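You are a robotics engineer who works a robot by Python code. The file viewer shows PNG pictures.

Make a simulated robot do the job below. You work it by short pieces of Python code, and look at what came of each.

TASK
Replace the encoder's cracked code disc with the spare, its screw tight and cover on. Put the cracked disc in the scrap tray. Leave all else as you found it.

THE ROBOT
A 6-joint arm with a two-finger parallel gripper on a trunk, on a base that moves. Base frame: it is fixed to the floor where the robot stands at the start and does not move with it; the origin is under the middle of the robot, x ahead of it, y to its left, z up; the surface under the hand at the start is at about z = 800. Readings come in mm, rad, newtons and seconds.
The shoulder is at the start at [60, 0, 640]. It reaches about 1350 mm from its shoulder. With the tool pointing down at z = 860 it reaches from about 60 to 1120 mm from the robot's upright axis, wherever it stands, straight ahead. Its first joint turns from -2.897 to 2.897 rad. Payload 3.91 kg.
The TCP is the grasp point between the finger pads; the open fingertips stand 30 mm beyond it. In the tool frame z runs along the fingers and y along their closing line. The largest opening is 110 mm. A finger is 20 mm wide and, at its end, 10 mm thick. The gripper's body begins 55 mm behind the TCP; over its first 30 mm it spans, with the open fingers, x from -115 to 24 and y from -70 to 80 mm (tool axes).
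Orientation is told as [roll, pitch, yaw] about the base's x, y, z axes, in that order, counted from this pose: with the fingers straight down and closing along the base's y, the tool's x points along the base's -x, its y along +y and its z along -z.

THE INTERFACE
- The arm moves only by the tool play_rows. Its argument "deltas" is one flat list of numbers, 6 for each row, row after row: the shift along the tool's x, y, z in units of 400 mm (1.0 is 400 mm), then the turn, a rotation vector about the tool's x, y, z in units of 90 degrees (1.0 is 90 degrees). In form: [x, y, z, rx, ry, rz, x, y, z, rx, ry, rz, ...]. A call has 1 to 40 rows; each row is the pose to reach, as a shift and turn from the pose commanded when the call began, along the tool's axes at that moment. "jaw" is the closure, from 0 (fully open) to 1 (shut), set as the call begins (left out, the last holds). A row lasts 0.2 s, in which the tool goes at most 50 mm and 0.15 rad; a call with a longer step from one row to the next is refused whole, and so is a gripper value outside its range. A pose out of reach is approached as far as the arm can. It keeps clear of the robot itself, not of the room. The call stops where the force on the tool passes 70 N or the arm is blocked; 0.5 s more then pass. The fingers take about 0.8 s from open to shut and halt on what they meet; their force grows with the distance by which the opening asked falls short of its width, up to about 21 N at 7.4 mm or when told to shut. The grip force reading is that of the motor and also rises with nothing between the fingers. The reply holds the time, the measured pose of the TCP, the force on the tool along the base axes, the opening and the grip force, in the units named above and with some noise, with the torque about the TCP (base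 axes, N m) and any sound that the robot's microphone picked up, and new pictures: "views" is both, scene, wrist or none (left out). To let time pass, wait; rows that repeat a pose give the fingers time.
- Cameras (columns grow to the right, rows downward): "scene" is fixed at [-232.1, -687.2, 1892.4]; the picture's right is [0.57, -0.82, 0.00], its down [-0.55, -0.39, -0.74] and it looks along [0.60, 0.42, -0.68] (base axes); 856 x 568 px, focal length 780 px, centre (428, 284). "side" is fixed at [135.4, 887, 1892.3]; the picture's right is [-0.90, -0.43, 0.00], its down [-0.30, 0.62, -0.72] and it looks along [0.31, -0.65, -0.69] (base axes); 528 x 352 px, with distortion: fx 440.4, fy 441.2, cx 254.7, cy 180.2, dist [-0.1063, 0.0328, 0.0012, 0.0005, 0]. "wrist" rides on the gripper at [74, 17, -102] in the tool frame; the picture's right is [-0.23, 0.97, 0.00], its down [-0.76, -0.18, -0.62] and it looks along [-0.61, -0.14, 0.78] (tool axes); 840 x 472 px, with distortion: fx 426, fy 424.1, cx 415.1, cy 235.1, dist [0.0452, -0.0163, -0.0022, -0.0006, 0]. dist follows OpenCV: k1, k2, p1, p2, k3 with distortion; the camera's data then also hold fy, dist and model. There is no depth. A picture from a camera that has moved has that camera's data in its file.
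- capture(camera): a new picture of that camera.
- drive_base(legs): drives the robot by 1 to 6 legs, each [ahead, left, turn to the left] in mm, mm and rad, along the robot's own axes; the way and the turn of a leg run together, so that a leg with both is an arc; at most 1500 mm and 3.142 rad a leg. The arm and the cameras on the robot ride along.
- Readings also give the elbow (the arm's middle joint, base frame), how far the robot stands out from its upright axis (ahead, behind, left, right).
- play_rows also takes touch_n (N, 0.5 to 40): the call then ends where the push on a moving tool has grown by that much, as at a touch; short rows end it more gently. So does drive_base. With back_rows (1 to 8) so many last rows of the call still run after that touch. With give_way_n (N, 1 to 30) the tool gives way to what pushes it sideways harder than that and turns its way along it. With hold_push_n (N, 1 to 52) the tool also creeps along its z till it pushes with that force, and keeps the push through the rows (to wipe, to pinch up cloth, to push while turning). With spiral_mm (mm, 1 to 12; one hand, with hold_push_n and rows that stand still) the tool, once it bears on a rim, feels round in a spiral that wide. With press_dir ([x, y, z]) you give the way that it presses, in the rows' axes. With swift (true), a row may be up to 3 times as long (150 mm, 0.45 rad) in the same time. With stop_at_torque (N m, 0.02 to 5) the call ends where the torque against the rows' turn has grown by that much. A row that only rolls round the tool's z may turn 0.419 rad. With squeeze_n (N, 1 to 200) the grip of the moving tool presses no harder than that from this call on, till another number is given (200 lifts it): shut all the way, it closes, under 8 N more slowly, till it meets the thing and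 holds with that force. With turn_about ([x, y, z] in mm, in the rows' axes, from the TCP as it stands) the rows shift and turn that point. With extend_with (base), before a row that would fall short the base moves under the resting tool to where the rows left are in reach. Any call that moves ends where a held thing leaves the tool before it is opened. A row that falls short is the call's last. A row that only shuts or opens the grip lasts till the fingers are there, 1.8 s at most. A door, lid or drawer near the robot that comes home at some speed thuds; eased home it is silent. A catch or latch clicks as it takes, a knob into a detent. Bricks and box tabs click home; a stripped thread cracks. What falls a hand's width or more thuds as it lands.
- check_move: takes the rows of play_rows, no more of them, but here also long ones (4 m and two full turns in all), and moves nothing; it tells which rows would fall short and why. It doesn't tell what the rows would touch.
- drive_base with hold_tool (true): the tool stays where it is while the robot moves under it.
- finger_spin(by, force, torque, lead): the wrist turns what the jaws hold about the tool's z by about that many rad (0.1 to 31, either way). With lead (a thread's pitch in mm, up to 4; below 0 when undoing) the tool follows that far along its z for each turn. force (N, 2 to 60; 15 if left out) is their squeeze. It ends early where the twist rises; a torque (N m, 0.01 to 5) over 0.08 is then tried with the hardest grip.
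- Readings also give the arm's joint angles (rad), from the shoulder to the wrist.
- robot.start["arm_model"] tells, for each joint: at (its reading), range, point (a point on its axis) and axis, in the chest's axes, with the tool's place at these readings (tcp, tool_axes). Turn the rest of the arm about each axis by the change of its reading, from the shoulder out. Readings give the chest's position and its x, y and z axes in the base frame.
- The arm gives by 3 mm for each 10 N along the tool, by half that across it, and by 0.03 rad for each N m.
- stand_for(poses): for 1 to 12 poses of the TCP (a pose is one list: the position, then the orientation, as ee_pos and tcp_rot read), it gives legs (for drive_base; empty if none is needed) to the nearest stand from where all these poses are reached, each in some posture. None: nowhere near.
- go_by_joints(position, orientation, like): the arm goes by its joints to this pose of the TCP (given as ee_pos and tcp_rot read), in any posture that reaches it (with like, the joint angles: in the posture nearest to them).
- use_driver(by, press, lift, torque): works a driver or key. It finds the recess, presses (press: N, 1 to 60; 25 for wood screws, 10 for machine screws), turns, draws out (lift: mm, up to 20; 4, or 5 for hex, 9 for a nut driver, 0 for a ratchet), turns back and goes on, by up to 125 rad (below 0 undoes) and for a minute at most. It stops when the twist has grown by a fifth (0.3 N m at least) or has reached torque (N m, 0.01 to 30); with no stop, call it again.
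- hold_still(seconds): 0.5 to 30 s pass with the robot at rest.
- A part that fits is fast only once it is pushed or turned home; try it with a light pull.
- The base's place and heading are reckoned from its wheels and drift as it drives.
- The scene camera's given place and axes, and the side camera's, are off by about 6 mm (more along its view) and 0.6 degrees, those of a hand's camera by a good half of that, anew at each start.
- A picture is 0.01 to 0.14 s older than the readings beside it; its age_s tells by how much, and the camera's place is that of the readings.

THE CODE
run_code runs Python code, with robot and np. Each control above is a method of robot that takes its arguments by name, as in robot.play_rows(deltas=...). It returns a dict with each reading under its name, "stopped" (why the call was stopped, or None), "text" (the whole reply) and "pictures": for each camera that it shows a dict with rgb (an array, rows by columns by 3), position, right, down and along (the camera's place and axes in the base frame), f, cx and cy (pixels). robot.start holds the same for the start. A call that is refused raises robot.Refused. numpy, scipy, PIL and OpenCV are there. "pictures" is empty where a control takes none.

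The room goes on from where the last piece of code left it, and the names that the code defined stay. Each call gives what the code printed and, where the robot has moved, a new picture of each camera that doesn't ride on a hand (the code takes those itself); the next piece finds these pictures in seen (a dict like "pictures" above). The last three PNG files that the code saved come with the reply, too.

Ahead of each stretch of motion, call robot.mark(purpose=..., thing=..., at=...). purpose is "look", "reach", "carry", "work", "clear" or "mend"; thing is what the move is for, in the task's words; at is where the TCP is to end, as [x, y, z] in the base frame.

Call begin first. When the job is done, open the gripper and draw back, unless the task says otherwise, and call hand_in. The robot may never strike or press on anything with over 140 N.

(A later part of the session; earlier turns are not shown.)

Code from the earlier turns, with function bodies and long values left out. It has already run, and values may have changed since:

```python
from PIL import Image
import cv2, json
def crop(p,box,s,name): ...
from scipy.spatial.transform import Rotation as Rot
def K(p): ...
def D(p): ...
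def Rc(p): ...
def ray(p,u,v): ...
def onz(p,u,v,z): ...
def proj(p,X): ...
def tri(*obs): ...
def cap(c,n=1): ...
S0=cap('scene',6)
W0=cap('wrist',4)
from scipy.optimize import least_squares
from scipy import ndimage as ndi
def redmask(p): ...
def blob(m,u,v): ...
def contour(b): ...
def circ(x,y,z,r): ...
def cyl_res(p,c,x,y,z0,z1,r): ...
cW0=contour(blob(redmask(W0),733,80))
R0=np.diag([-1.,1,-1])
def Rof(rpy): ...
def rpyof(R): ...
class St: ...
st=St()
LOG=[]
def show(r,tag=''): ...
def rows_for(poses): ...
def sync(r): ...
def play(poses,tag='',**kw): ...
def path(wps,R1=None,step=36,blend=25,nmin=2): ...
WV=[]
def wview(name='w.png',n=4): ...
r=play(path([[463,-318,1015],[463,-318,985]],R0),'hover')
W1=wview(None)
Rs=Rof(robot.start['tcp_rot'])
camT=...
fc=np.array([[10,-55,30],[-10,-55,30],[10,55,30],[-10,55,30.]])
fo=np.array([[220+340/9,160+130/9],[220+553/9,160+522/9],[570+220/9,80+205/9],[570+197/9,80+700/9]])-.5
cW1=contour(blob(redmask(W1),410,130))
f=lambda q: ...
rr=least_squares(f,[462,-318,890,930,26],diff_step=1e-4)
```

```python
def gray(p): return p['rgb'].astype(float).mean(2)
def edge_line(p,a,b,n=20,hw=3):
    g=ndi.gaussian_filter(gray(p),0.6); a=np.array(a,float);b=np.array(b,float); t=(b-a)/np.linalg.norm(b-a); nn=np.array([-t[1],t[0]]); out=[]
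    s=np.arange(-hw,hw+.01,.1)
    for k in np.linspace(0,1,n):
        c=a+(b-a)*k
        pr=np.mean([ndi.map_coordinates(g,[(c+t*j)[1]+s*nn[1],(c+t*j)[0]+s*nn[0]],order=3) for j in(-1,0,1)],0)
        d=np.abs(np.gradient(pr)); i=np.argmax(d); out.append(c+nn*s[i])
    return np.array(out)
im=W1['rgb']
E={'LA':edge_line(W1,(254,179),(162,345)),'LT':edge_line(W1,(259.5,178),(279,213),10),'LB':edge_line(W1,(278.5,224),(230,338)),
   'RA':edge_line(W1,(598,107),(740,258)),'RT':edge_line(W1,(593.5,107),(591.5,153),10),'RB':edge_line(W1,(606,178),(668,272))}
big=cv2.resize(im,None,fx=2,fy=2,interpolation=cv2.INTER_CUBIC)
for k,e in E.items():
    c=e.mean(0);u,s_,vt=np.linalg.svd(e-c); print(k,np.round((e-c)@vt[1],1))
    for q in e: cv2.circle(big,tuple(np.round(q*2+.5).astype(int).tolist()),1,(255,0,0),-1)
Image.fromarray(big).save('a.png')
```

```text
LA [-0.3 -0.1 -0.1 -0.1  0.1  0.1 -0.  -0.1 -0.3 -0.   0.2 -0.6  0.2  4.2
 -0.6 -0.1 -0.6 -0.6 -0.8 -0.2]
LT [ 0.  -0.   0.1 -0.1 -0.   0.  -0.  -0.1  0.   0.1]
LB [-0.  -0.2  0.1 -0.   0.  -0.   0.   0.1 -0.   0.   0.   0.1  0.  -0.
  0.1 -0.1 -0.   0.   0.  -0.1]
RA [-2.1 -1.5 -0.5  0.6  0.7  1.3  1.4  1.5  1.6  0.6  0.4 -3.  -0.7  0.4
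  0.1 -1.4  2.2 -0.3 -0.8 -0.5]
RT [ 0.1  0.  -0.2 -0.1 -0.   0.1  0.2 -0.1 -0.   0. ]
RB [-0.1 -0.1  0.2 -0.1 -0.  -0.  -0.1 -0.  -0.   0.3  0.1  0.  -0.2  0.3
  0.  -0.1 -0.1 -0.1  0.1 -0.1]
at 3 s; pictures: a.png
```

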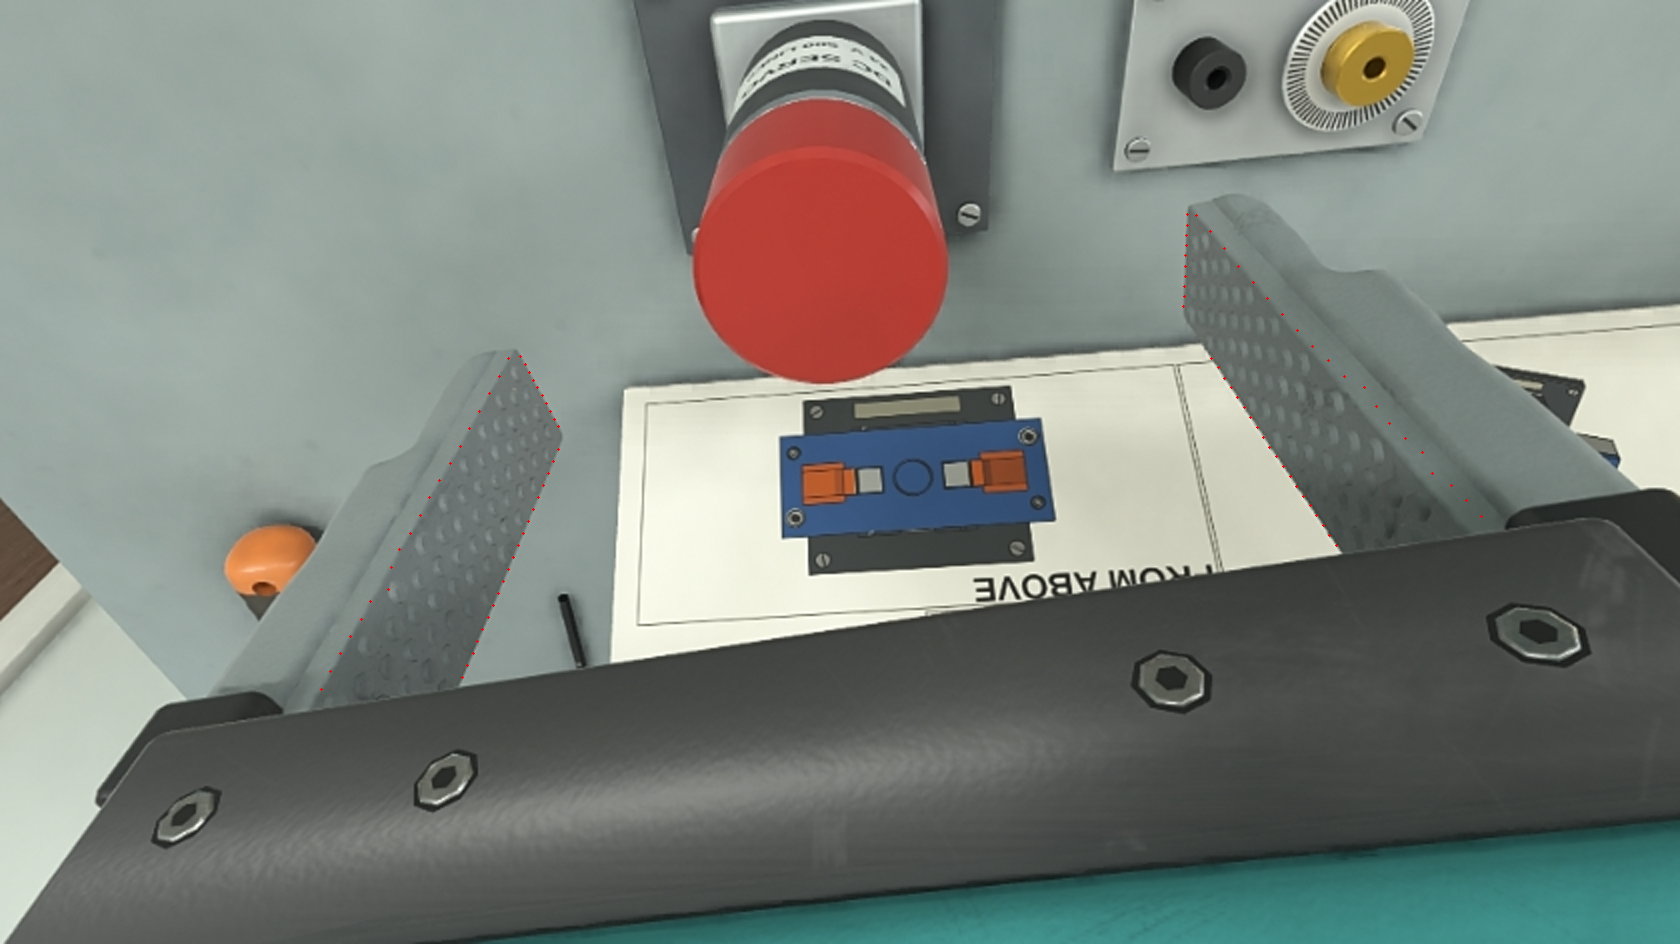

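```python
E['RA']=edge_line(W1,(598,107),(728,258))
e=E['RA'];c=e.mean(0);u,s_,vt=np.linalg.svd(e-c); print(np.round((e-c)@vt[1],1))
def mkcam(q,base=camT):
    c=dict(base); Rr=Rot.from_rotvec(q[3:6]).as_matrix()@Rot.from_matrix(Rc(base)).as_matrix()
    c['position']=base['position']+q[:3]; c['right'],c['down'],c['along']=Rr.T; return c
def line_res(c,pts,A,B):
    n=np.cross(np.array(A,float)-c['position'],np.array(B,float)-c['position']); n/=np.linalg.norm(n)
    return np.array([ray(c,*q)[1]@n*426 for q in pts])
scr=(np.array([[184,816],[444,779],[1171,679],[1538,632]])-.5)/2
def fing_res(c,E,w,h,z=30,h2=None):
    h2=h if h2 is None else h2
    out=[]
    for k,e in E.items():
        y=-w/2 if k[0]=='L' else w/2
        A,B={'A':([h,y,z],[h2,y,-30]),'B':([-h,y,z],[-h2,y,-30]),'T':([h,y,z],[-h,y,z])}[k[1]]
        out.append(line_res(c,e,A,B))
    return np.concatenate(out)
def f(q):
    c=mkcam(q)
    X=np.array([[q[7],-q[9],q[8]],[q[7],-q[10],q[8]],[q[7],q[10],q[8]],[q[7],q[9],q[8]]])
    return np.r_[fing_res(c,E,110,q[6],h2=q[11]),(proj(c,X)-scr).ravel()*1.5,q[:3]/4*.5,q[3:6]/.006*.5]
rr=least_squares(f,[0,0,0,0,0,0,10,24,-65,50,28,10],loss='soft_l1',f_scale=.5,x_scale=[1,1,1,.01,.01,.01,1,1,1,1,1,1]); print(rr.x,rr.x[3:6]*57.3); print(rr.fun)
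qcam=rr.x[:6].copy(); CT=mkcam(qcam)
```

```text
[-0.4 -0.4 -0.1  0.1 -0.2  0.2  0.3  0.3  0.1  0.   0.3 -0.  -0.1  0.4
  0.2  0.2  0.2  0.1 -1.6  0.3]
[ -3.96  -3.23   5.76   0.    -0.    -0.     9.65  22.93 -62.88  45.4
  24.9    9.62] [ 0.21 -0.22 -0.08]
[ 0.1   0.05  0.08  0.1  -0.06 -0.05  0.03  0.11  0.26 -0.   -0.19  0.44
 -0.24 -3.49  0.32 -0.12  0.23  0.18  0.28 -0.24 -0.1  -0.05 -0.1   0.03
 -0.02 -0.07 -0.03  0.01 -0.04 -0.1  -0.01  0.13 -0.09  0.04 -0.    0.04
 -0.01 -0.06  0.06  0.    0.03 -0.03 -0.    0.02 -0.05  0.06 -0.01 -0.08
 -0.07  0.03  0.   -0.11  0.09  0.14 -0.11  0.19  0.19  0.19 -0.02 -0.08
  0.09 -0.1  -0.14  0.2   0.1   0.07  0.12  0.11 -1.1   0.29 -0.25 -0.15
  0.03 -0.03 -0.09 -0.15 -0.2   0.07  0.01 -0.04 -0.02 -0.09  0.16 -0.06
 -0.05 -0.03 -0.08 -0.06 -0.04  0.23  0.02 -0.03 -0.15  0.2  -0.   -0.04
 -0.08 -0.04  0.15 -0.03  0.02 -0.07 -0.06 -0.25 -0.    0.15  0.03  0.11
 -0.5  -0.4   0.72  0.3  -0.32 -0.12]
at 3 s; pictures: none, as the robot has not moved
```

```python
def orth(M): return Rot.from_matrix(M).as_matrix()
def toolpose(p):
    R=orth(Rc(p))@orth(Rc(camT)).T; return p['position']-R@camT['position'],R
def camat(t,R,C=None,p=None):
    C=CT if C is None else C
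    c=dict(C if p is None else p); c['position']=t+R@C['position']; c['right'],c['down'],c['along']=(R@Rc(C)).T; return c
def fix(p,C=None): return camat(*toolpose(p),C,p)
print(toolpose(W1)[0],rpyof(toolpose(W1)[1])*1000)
A0,A1=fix(W0),fix(W1)
f=lambda q: np.r_[cyl_res(A0,cW0,*q),cyl_res(A1,cW1,*q)]
rr=least_squares(f,[462,-318,890,930,26],diff_step=1e-4); print(rr.x,np.std(rr.fun))
print('post',tri((A0,540+1099/4-.5,72/4-.5),(A1,545+384/6-.5,237/6-.5)))
print('board',tri((A0,520,154),(A1,220+828/9-.5,160+312/9-.5)))
print('key',tri((A0,460,249),(A1,281.5,298)))
def fk(r):
    m=robot.start['arm_model']; q=np.array(r['joint angles'])-m['at']; p=np.array(m['tcp']); 
    for i in range(6,-1,-1):
        Rr=Rot.from_rotvec(np.array(m['axis'][i])*q[i]).as_matrix(); p=Rr@(p-m['point'][i])+m['point'][i]
    return p, np.array(r['chest position'])+np.array(r['chest axes']).T@p
print(fk(robot.start),fk(r))
for u,v in [(310,400),(500,556),(798,428),(728,530)]: print(onz(S0,u,v,800))
```

```text
[ 463.81 -315.66  988.13] [-0.44  1.84 -1.17]
[ 469.27 -321.71  889.84  922.02   25.54] 1.5467054510979614
post (array([ 485.95, -206.37,  812.28]), [np.float64(1.0263141662120612), np.float64(1.0263141662118984)])
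board (array([ 554.83, -423.48,  801.47]), [np.float64(0.8681318759931745), np.float64(0.868131875993175)])
key (array([ 663.38, -498.37,  798.22]), [np.float64(1.1009696582546291), np.float64(1.1009696582547013)])
(array([ 347.57, -485.4 ,  436.27]), array([ 410.53, -487.84, 1073.68])) (array([ 398.65, -313.9 ,  351.07]), array([ 459.95, -315.09,  989.82]))
[368.25  -9.61 800.  ]
[ 307.58 -440.36  800.  ]
[ 804.35 -737.83  800.  ]
[ 545.85 -705.4   800.  ]
at 3 s; pictures: none, as the robot has not moved
```

```python
def jaw(w): return float(np.clip(1-w/110,0,1))
tgt=st.p+np.array([5.5,-6.0,-60])
robot.mark(purpose='reach',thing='encoder cover',at=tgt.tolist())
r=play(path([tgt],step=22),'down',jaw=jaw(68))
W2=wview(); print(st.p,toolpose(W2)[0],rpyof(toolpose(W2)[1])*1000,fk(r))
```

```text
down t 4.5 pos [468.1, -322.6, 928.6] rot [0.001, 0.004, -0.001] F [-0.2, 0.0, 0.1] M [-0.02, -0.02, -0.02] w 67.7 ff 0.0 stop None
   | joints allow a turn about the tool's z of: [3.665, -2.269]
view 3 [ 393.7 -305.5 1030.5]
[ 468.5 -324.   925. ] [ 467.72 -322.97  927.99] [-1.11  3.83 -0.47] (array([ 404.03, -320.11,  292.51]), array([ 465.34, -321.38,  931.07]))
at 4 s; pictures: scene, side, w.png
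```

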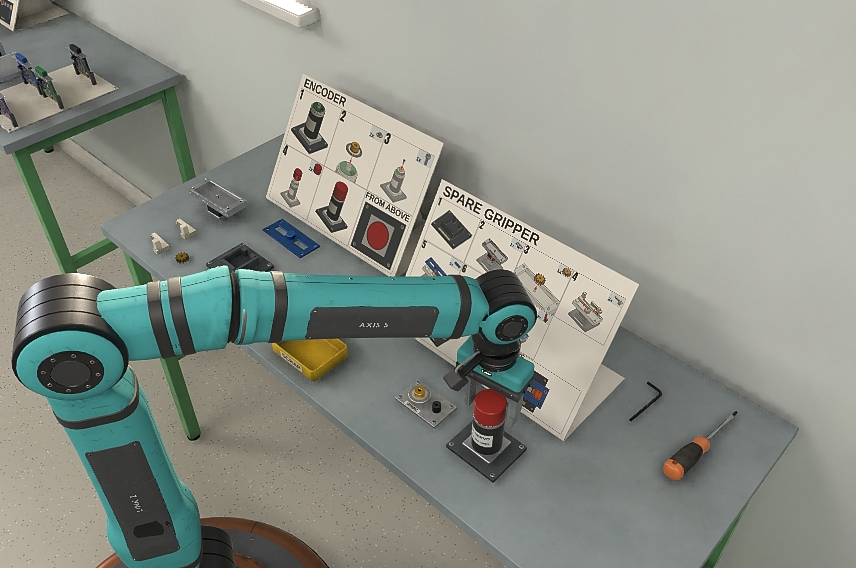

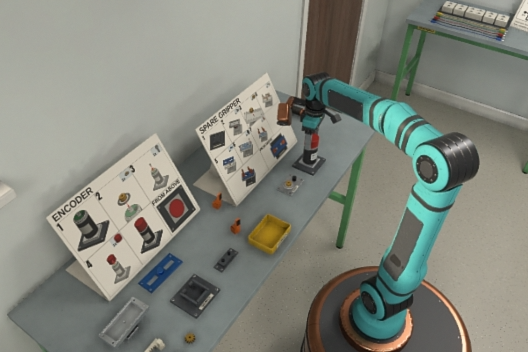

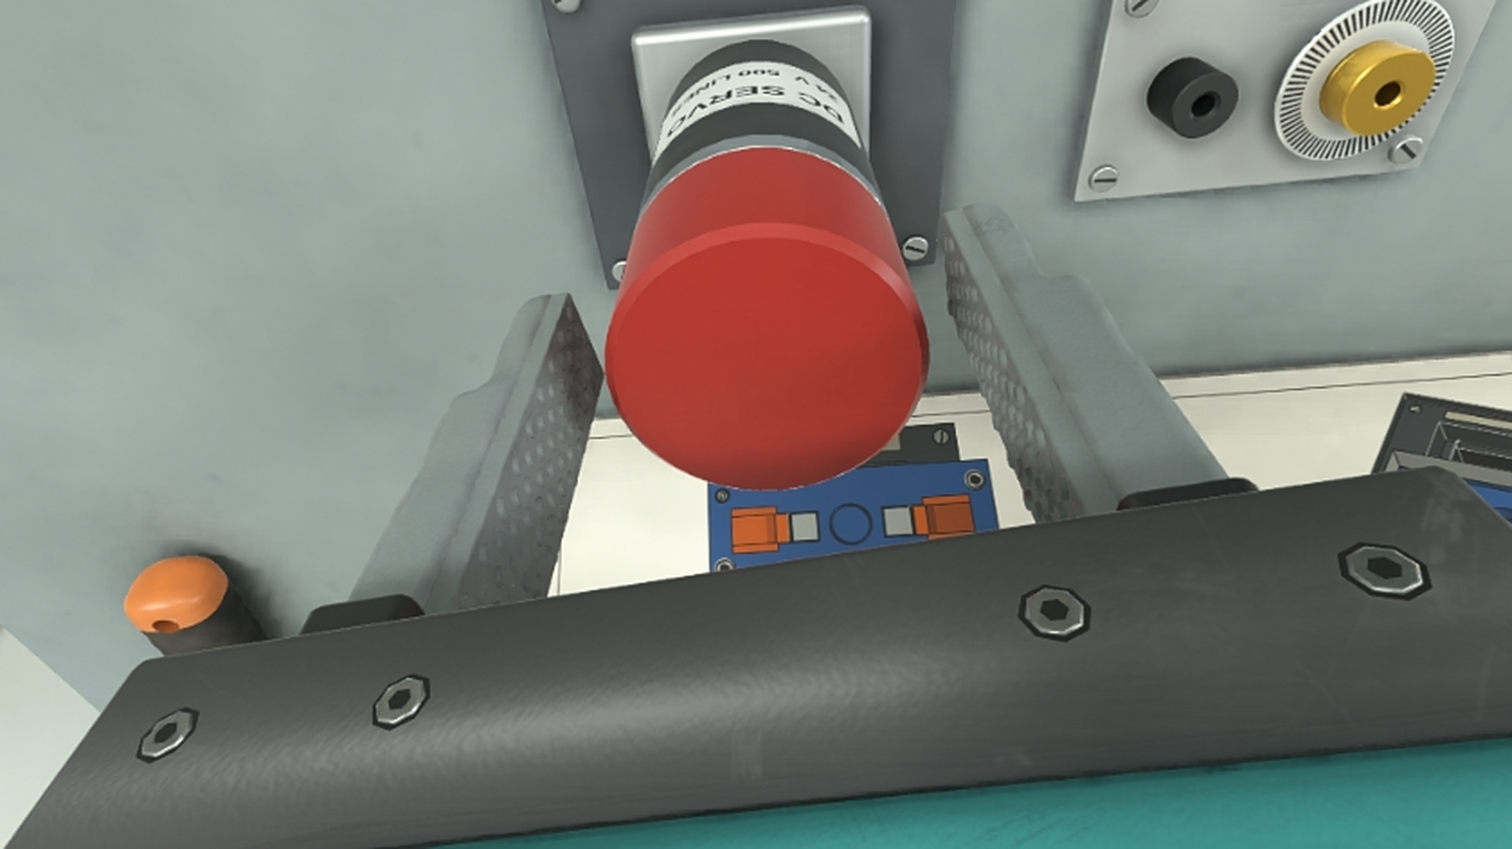

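```python
def fing_edges(p,w,C=None,keys=('LA','LT','LB','RA','RT'),h=9.65,z0=27,z1=-25):
    C=CT if C is None else C; out={}
    for k in keys:
        y=-w/2 if k[0]=='L' else w/2
        A,B={'A':([h,y,z0],[h,y,z1]),'B':([-h,y,z0],[-h,y,-12]),'T':([h-2,y,30],[-h+2,y,30])}[k[1]]
        a,b=proj(C,[A,B]); out[k]=edge_line(p,a,b,10,hw=4)
    return out
E2=fing_edges(W2,68); print(fing_res(CT,E2,68,9.65).reshape(-1,10))
cW2=contour(blob(redmask(W2),425,190)); A2=fix(W2)
f=lambda q: np.r_[cyl_res(A2,cW2,*q),cyl_res(A1,cW1,*q)]
rr=least_squares(f,[469,-322,890,922,26],diff_step=1e-4); print(rr.x,np.std(rr.fun))
for rad in (24.5,25,25.5,26):
    f=lambda q: cyl_res(CT,cW2,*(q-100),rad)
    rr=least_squares(f,np.array([0,0,38,6.])+100,diff_step=1e-3); print(rad,rr.x-100,np.std(rr.fun))
def sheet(items,name,hs=14,s=10,cols=5):
    ims=[]
    for p,u,v in items:
        M=np.array([[1/s,0,u-hs+.5/s],[0,1/s,v-hs+.5/s]])
        a=cv2.warpAffine(p['rgb'],M,(2*hs*s,2*hs*s),flags=cv2.INTER_CUBIC|cv2.WARP_INVERSE_MAP)
        cv2.drawMarker(a,(hs*s,hs*s),(255,0,255),cv2.MARKER_CROSS,14,1); ims.append(a)
    while len(ims)%cols: ims.append(np.zeros_like(ims[0]))
    Image.fromarray(np.vstack([np.hstack(ims[i:i+cols]) for i in range(0,len(ims),cols)])).save(name)
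OBS={0:{'eBR':(577.8,87.0),'post':(814.3,17.5)},
     2:{'eBL':(484.3,106.8),'post':(608.5,39),'spare':(686.8,33.8),'pBR':(568.8,75),'pBL':(704.2,61)},
     3:{'eBL':(508.3,137.5),'post':(668.3,56.5),'spare':(771,51.7),'pBR':(613.5,99.3),'pBL':(782,82.8)}}
sheet([(WV[i],*uv) for i,o in OBS.items() for uv in o.values()],'a.png')
```

```text
[[ 0.55  0.41  0.44  0.27  0.19  0.46 -0.37  0.43  0.31  0.27]
 [ 0.38  0.38  0.29  0.48  0.39  0.39  0.39  0.29  0.48  0.48]
 [ 0.29  0.4   0.31  0.41  0.32  0.51  0.41  0.4   0.58  0.38]
 [-0.7  -0.74 -0.86 -0.7  -0.98  1.31  3.27 -0.86 -0.83 -1.57]
 [-2.68 -3.59  3.61 -0.46 -0.28  0.17 -0.01 -0.19  0.18 -0.27]]
[ 473.28 -323.22  880.25  914.89   27.21] 1.3161452237603997
24.5 [ 2.47  1.12 32.29  1.5 ] 0.9686030763150585
25 [ 1.08  0.86 34.92  3.5 ] 0.9686064378953984
25.5 [-0.31  0.59 37.55  5.49] 0.9686080424647049
26 [-1.69  0.33 40.18  7.49] 0.9686048914352613
at 4 s; pictures: a.png
```

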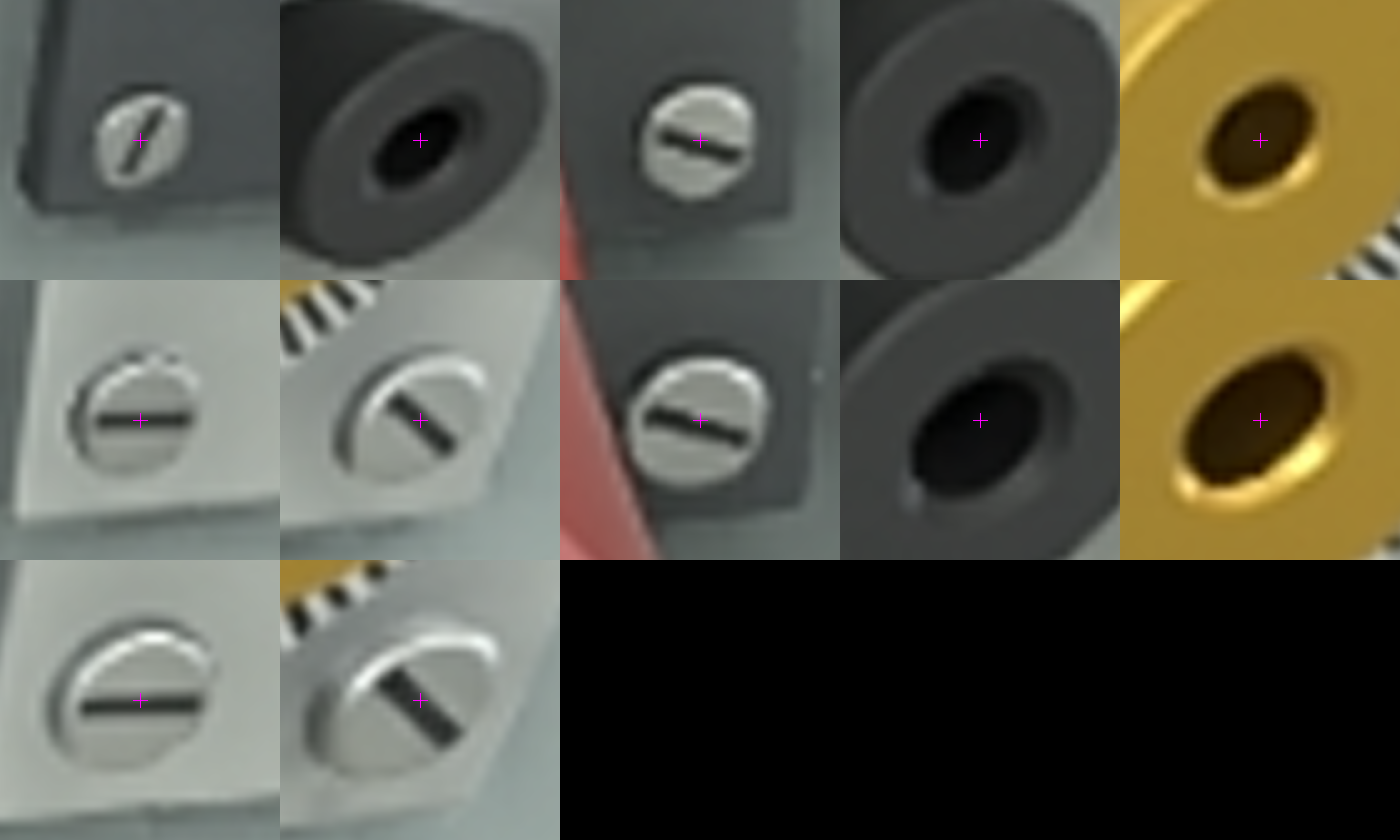

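```python
tgt=st.p+np.array([0.3,0.5,0])
robot.mark(purpose='reach',thing='encoder cover',at=tgt.tolist())
r=play([(tgt,st.R)],'grip',jaw=1.0)
W3=wview(); print(st.p,toolpose(W3)[0],rpyof(toolpose(W3)[1])*1000,fk(r))
cW3=contour(blob(redmask(W3),425,190))
for rad in (25,25.5,26):
    f=lambda q: cyl_res(CT,cW3,*(q-100),rad)
    rr=least_squares(f,np.array([0,0,38,6.])+100,diff_step=1e-3,loss='soft_l1'); print(rad,rr.x-100,np.std(rr.fun))
```

```text
grip t 5.5 pos [468.5, -322.4, 928.0] rot [0.003, 0.004, -0.001] F [-1.4, 1.3, 0.8] M [-0.01, 0.0, 0.02] w 51.1 ff 20.8 stop None
   | joints allow a turn about the tool's z of: [3.665, -2.269]
   | heard: pop
view 4 [ 393.8 -304.5 1031.3]
[ 468.8 -323.5  925. ] [ 467.78 -321.62  928.7 ] [ 3.3   3.99 -1.85] (array([ 404.97, -319.53,  291.48]), array([ 466.12, -320.84,  930.18]))
25 [ 0.82 -0.19 35.84  3.75] 1.064673322946242
25.5 [-0.57 -0.48 38.49  5.76] 1.064669957613718
26 [-1.96 -0.76 41.14  7.76] 1.0646418340493493
at 6 s; pictures: scene, side, w.png
```

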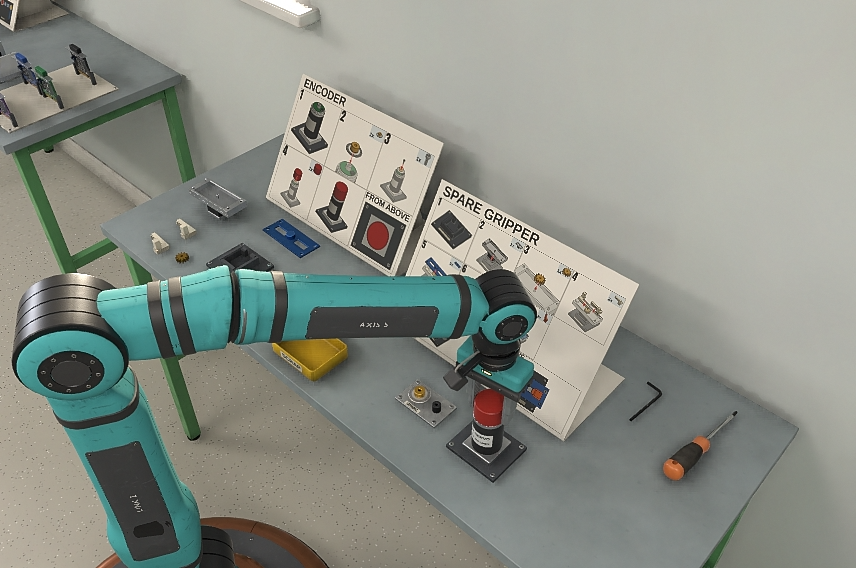

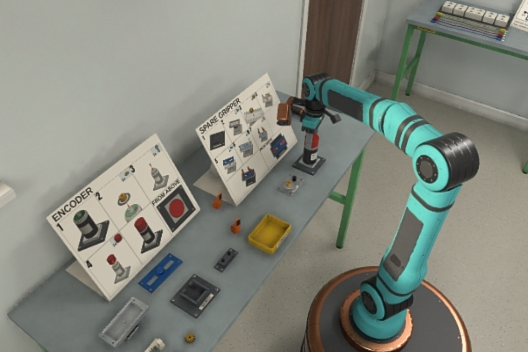

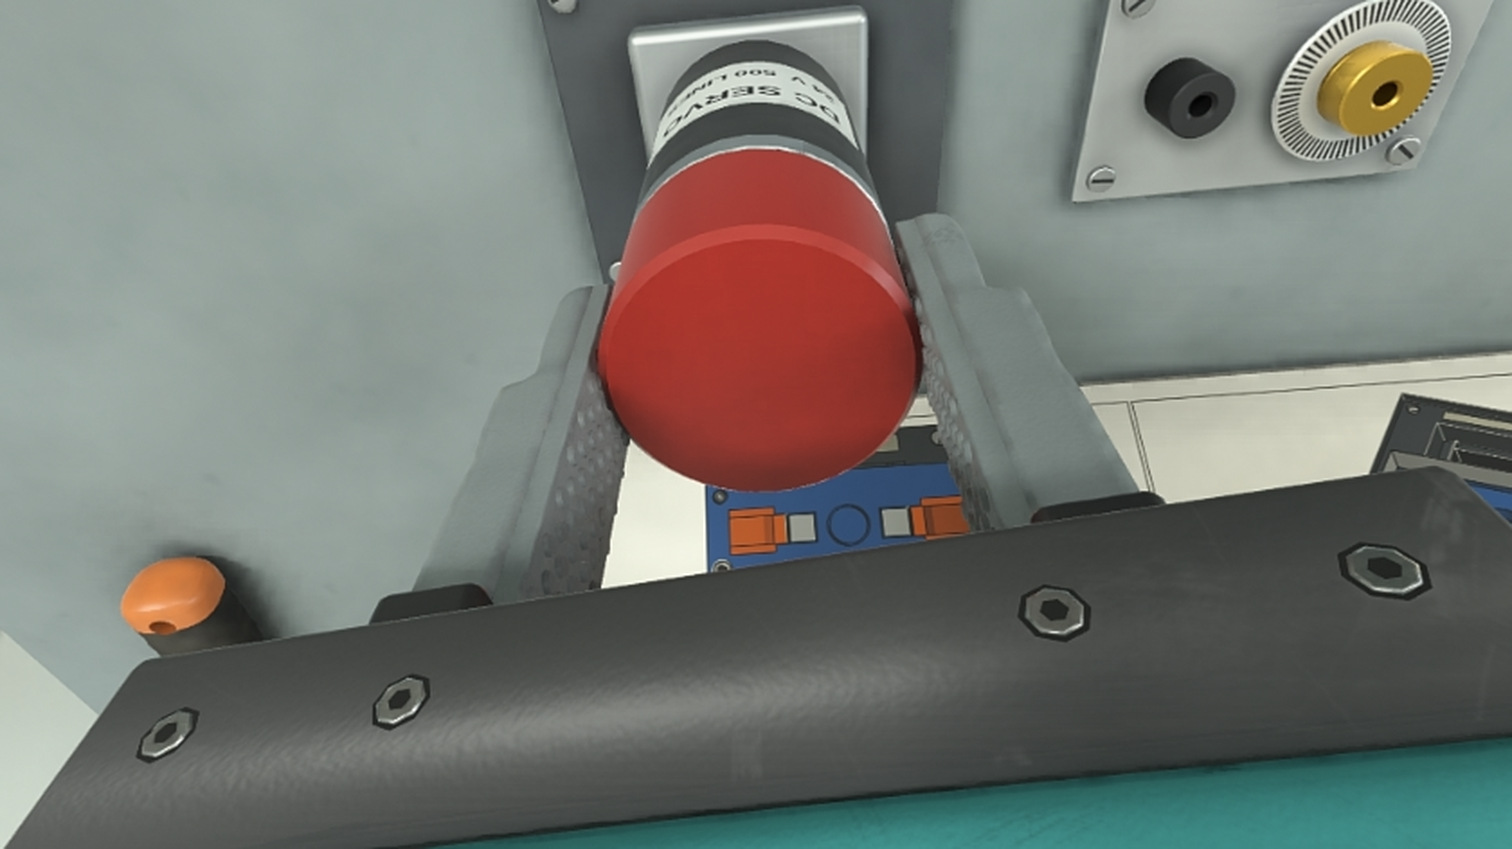

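```python
P_COVER=st.p.copy()
tgt=st.p+[0,0,48]
robot.mark(purpose='work',thing='encoder cover',at=tgt.tolist())
r=play(path([tgt],step=12),'lift cover',touch_n=25)
W4=wview()
crop(cap('scene',3),(430,330,550,490),6,'a.png')
```

```text
lift cover t 8.1 pos [467.1, -321.8, 974.8] rot [0.003, 0.006, -0.001] F [-0.3, -0.1, -1.2] M [0.0, -0.01, 0.0] w 51.1 ff 20.6 stop None
   | joints allow a turn about the tool's z of: [3.665, -2.269]
view 5 [ 394.5 -306.9 1077.4]
at 8 s; pictures: scene, side, w.png, a.png
```

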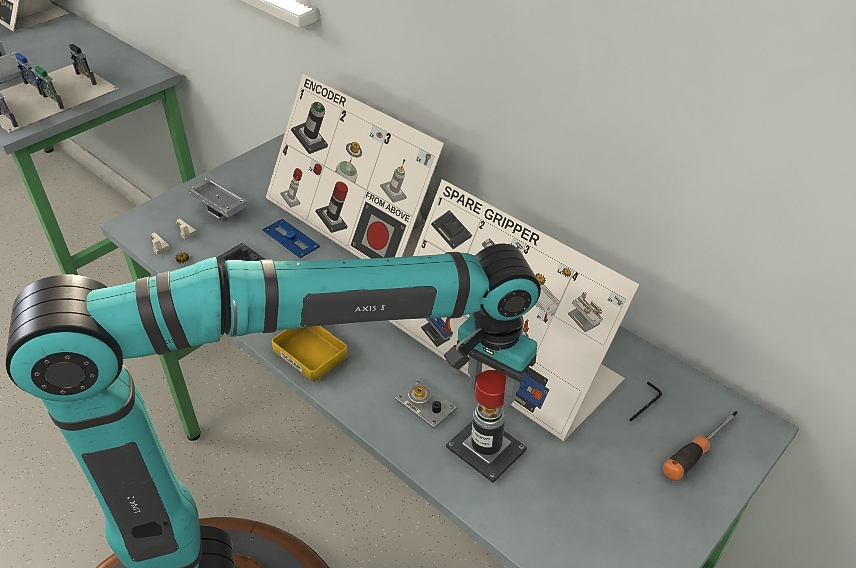

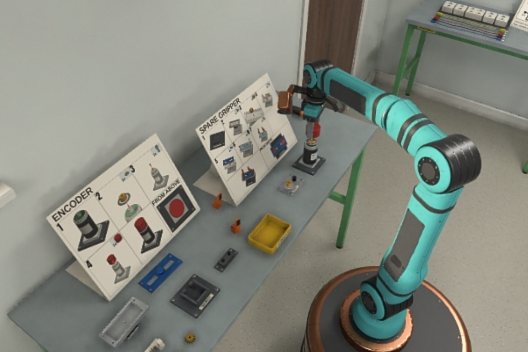

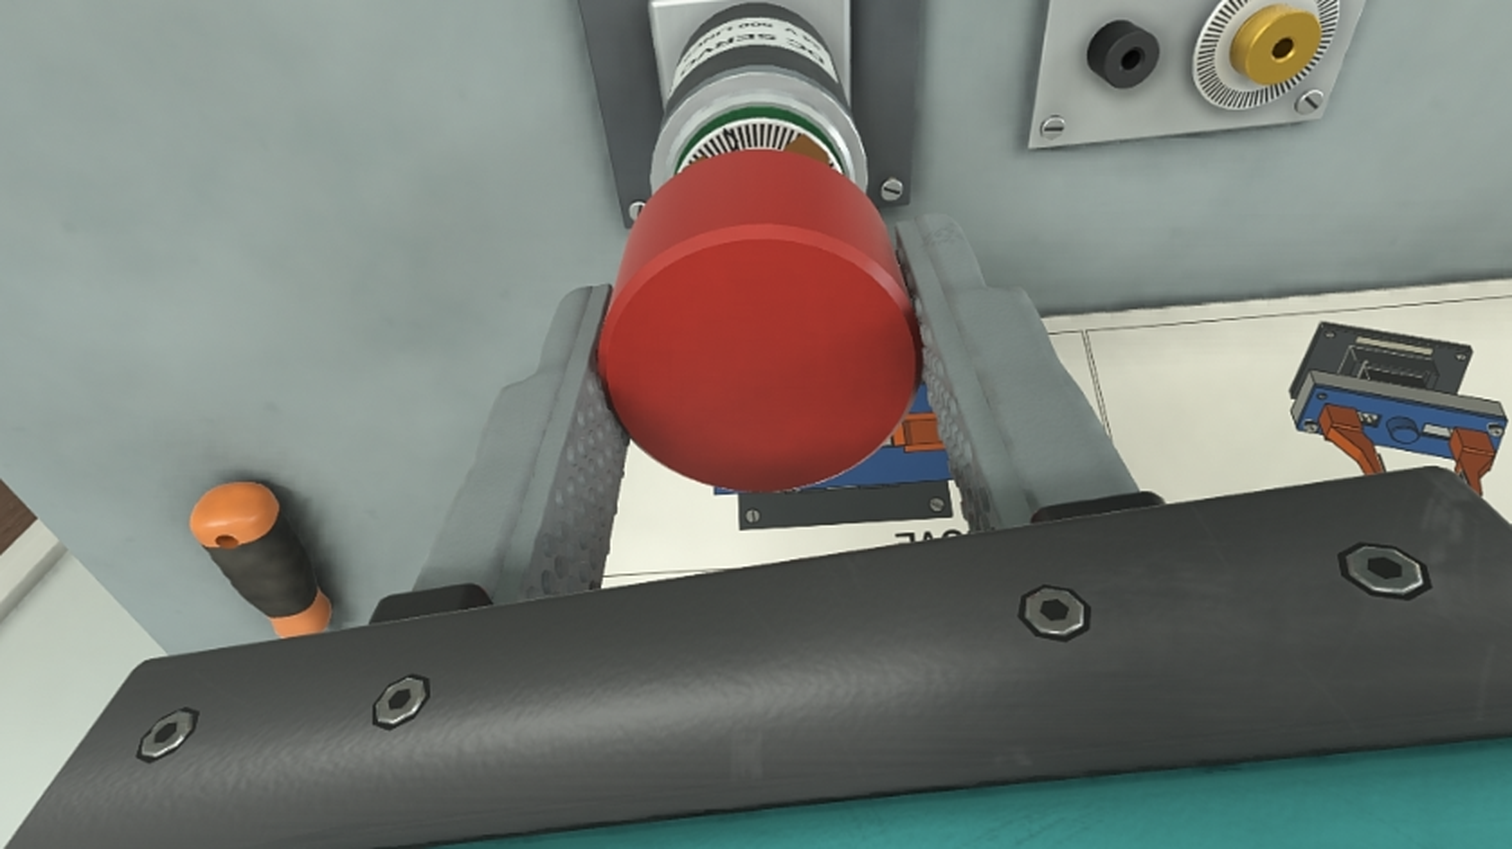

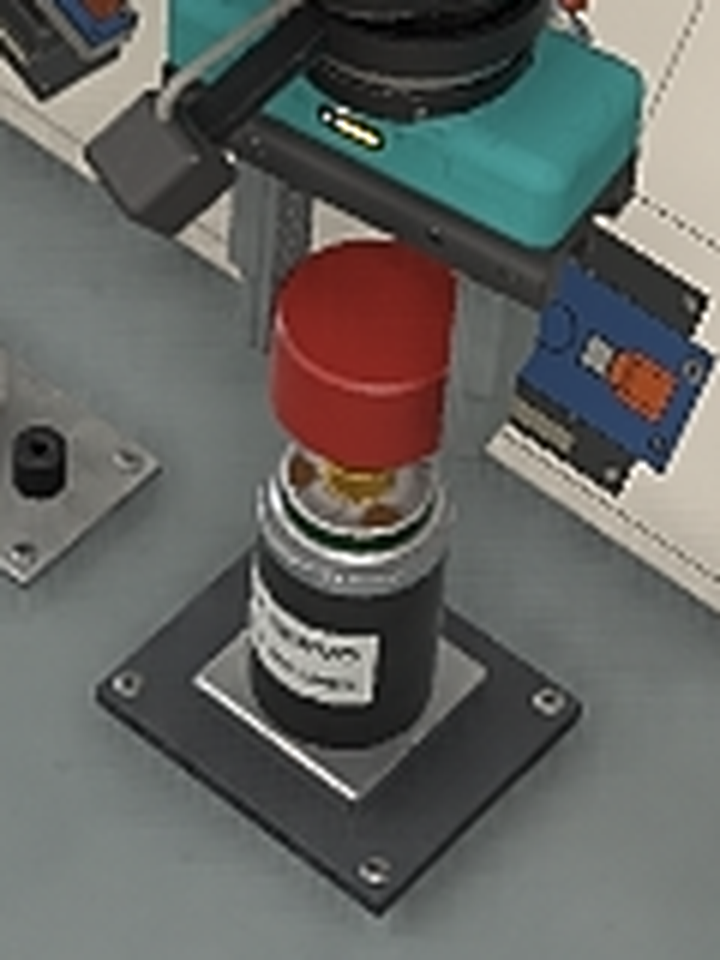

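```python
robot.mark(purpose='carry',thing='encoder cover',at=[445,-465,834])
r=play(path([[445,-465,975],[445,-465,848]],blend=45),'to bench')
W5=wview()
p0=st.p.copy()
r=play([(p0+[0,0,-2.0*i],st.R) for i in range(1,13)],'set',touch_n=3)
W6=wview('w2.png'); print(toolpose(W5)[0],toolpose(W6)[0])
```

```text
to bench t 10.8 pos [444.0, -463.2, 848.8] rot [0.0, -0.003, -0.001] F [-0.4, -0.2, -1.2] M [0.01, -0.01, -0.02] w 51.1 ff 20.8 stop None
   | joints allow a turn about the tool's z of: [3.84, -2.094]
view 6 [ 370.4 -446.8  950.9]
set t 13.4 pos [445.1, -463.4, 834.3] rot [0.002, -0.001, -0.002] F [-1.1, 0.4, 1.3] M [0.02, 0.05, 0.0] w 51.1 ff 20.8 stop stopped in row 10: the force on the tool changed by as much as was asked; the commanded pose now lies on the row's line, as far along as the tool got
   | joints allow a turn about the tool's z of: [3.84, -2.094]
   | stopped in row 10: the force on the tool changed by as much as was asked; the commanded pose now lies on the row's line, as far along as the tool got
view 7 [ 370.9 -445.7  936. ]
[ 444.92 -464.42  848.78] [ 445.37 -463.17  833.82]
at 13 s; pictures: scene, side, w.png, w2.png
```

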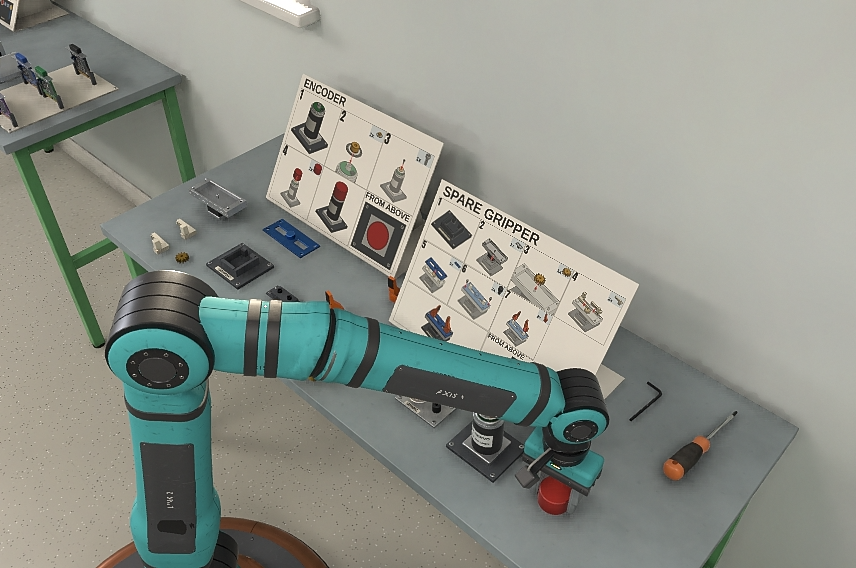

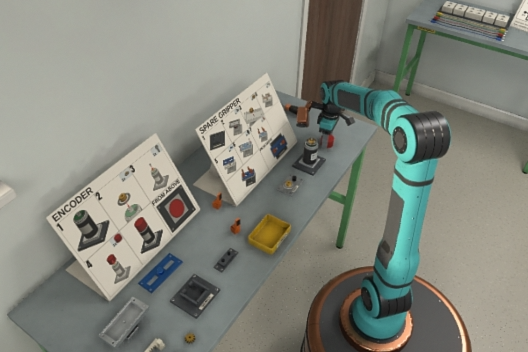

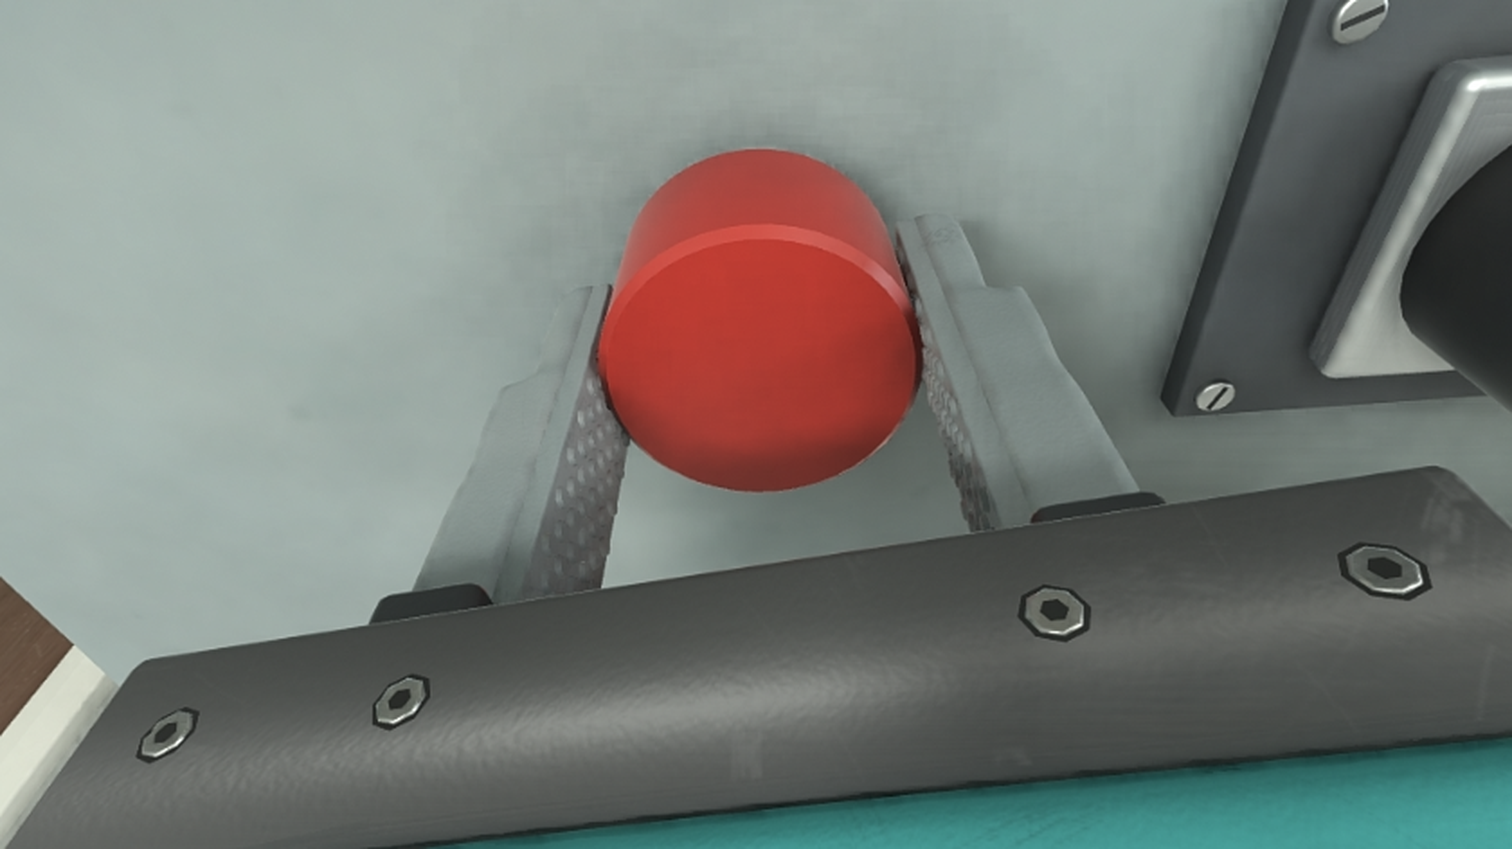

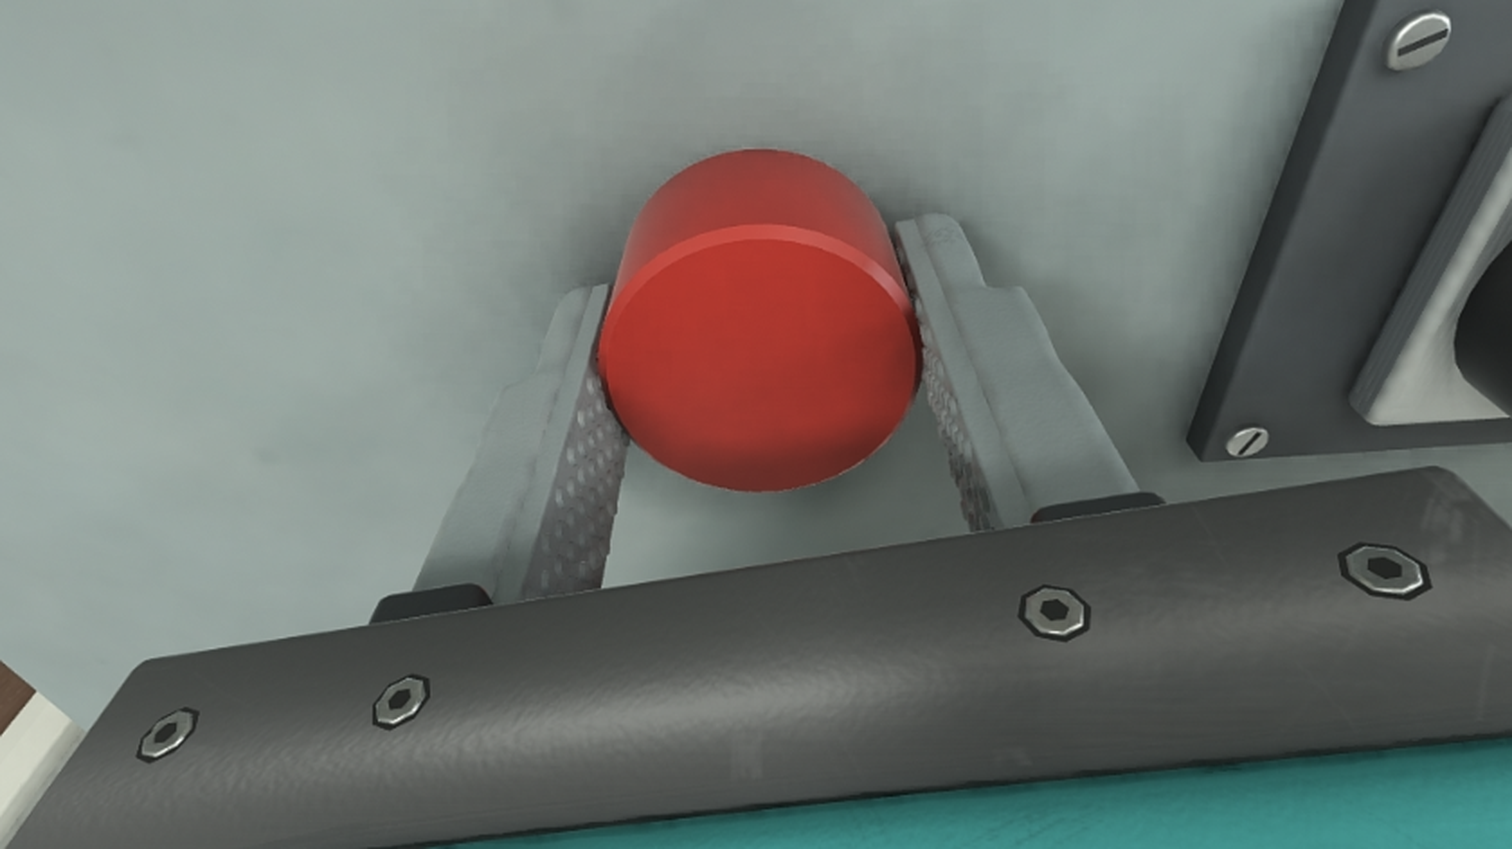

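```python
st.p=np.array([445,-465,833.]); st.R=R0.copy(); P_PARK=st.p.copy()
def play(poses,tag='',**kw):
    p0=st.p.copy(); off=np.array(st.last['ee_pos'])-p0
    r=robot.play_rows(deltas=rows_for(poses),**kw)
    pe=np.array(poses[-1][0],float)
    if 'hold_push_n' in kw or 'give_way_n' in kw: st.p=np.array(r['ee_pos'])-off; st.R=poses[-1][1]
    elif r['stopped']:
        d=pe-p0; d/=np.linalg.norm(d)+1e-9; st.p=p0+d*((np.array(r['ee_pos'])-off-p0)@d)
    else: st.p=pe; st.R=poses[-1][1]
    st.last=r; LOG.append((tag,st.p.copy(),{k:v for k,v in r.items() if k!='pictures'})); show(r,tag); print('   cmd',st.p); return r
robot.mark(purpose='clear',thing='encoder cover',at=P_PARK.tolist())
r=play([(st.p,st.R)],'open',jaw=jaw(66))
W7=wview(None)
robot.mark(purpose='reach',thing='screw of the code disc',at=[469.3,-323.4,965])
r=play(path([[445,-465,975],[469.3,-323.4,975],[469.3,-323.4,965]],blend=45),'over screw')
W8=wview(); crop(W8,(345,30,505,190),6,'a.png')
```

```text
open t 14.1 pos [444.3, -462.1, 834.7] rot [0.001, 0.002, -0.003] F [0.2, -0.5, 0.6] M [0.0, 0.0, 0.03] w 66.2 ff 0.1 stop None
   | mean force: [-0.05, 0.07, 0.5]
   | joints allow a turn about the tool's z of: [3.84, -2.094]
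   cmd [ 445. -465.  833.]
view 8 [ 369.7 -444.7  936.3]
over screw t 16.8 pos [468.4, -322.2, 966.5] rot [0.001, 0.002, -0.003] F [-0.6, 0.0, 0.4] M [0.01, 0.01, -0.02] w 66.2 ff 0.1 stop None
   | joints allow a turn about the tool's z of: [3.665, -2.269]
   cmd [ 469.3 -323.4  965. ]
view 9 [ 395.2 -304.1 1068.7]
at 17 s; pictures: scene, side, w.png, a.png
```

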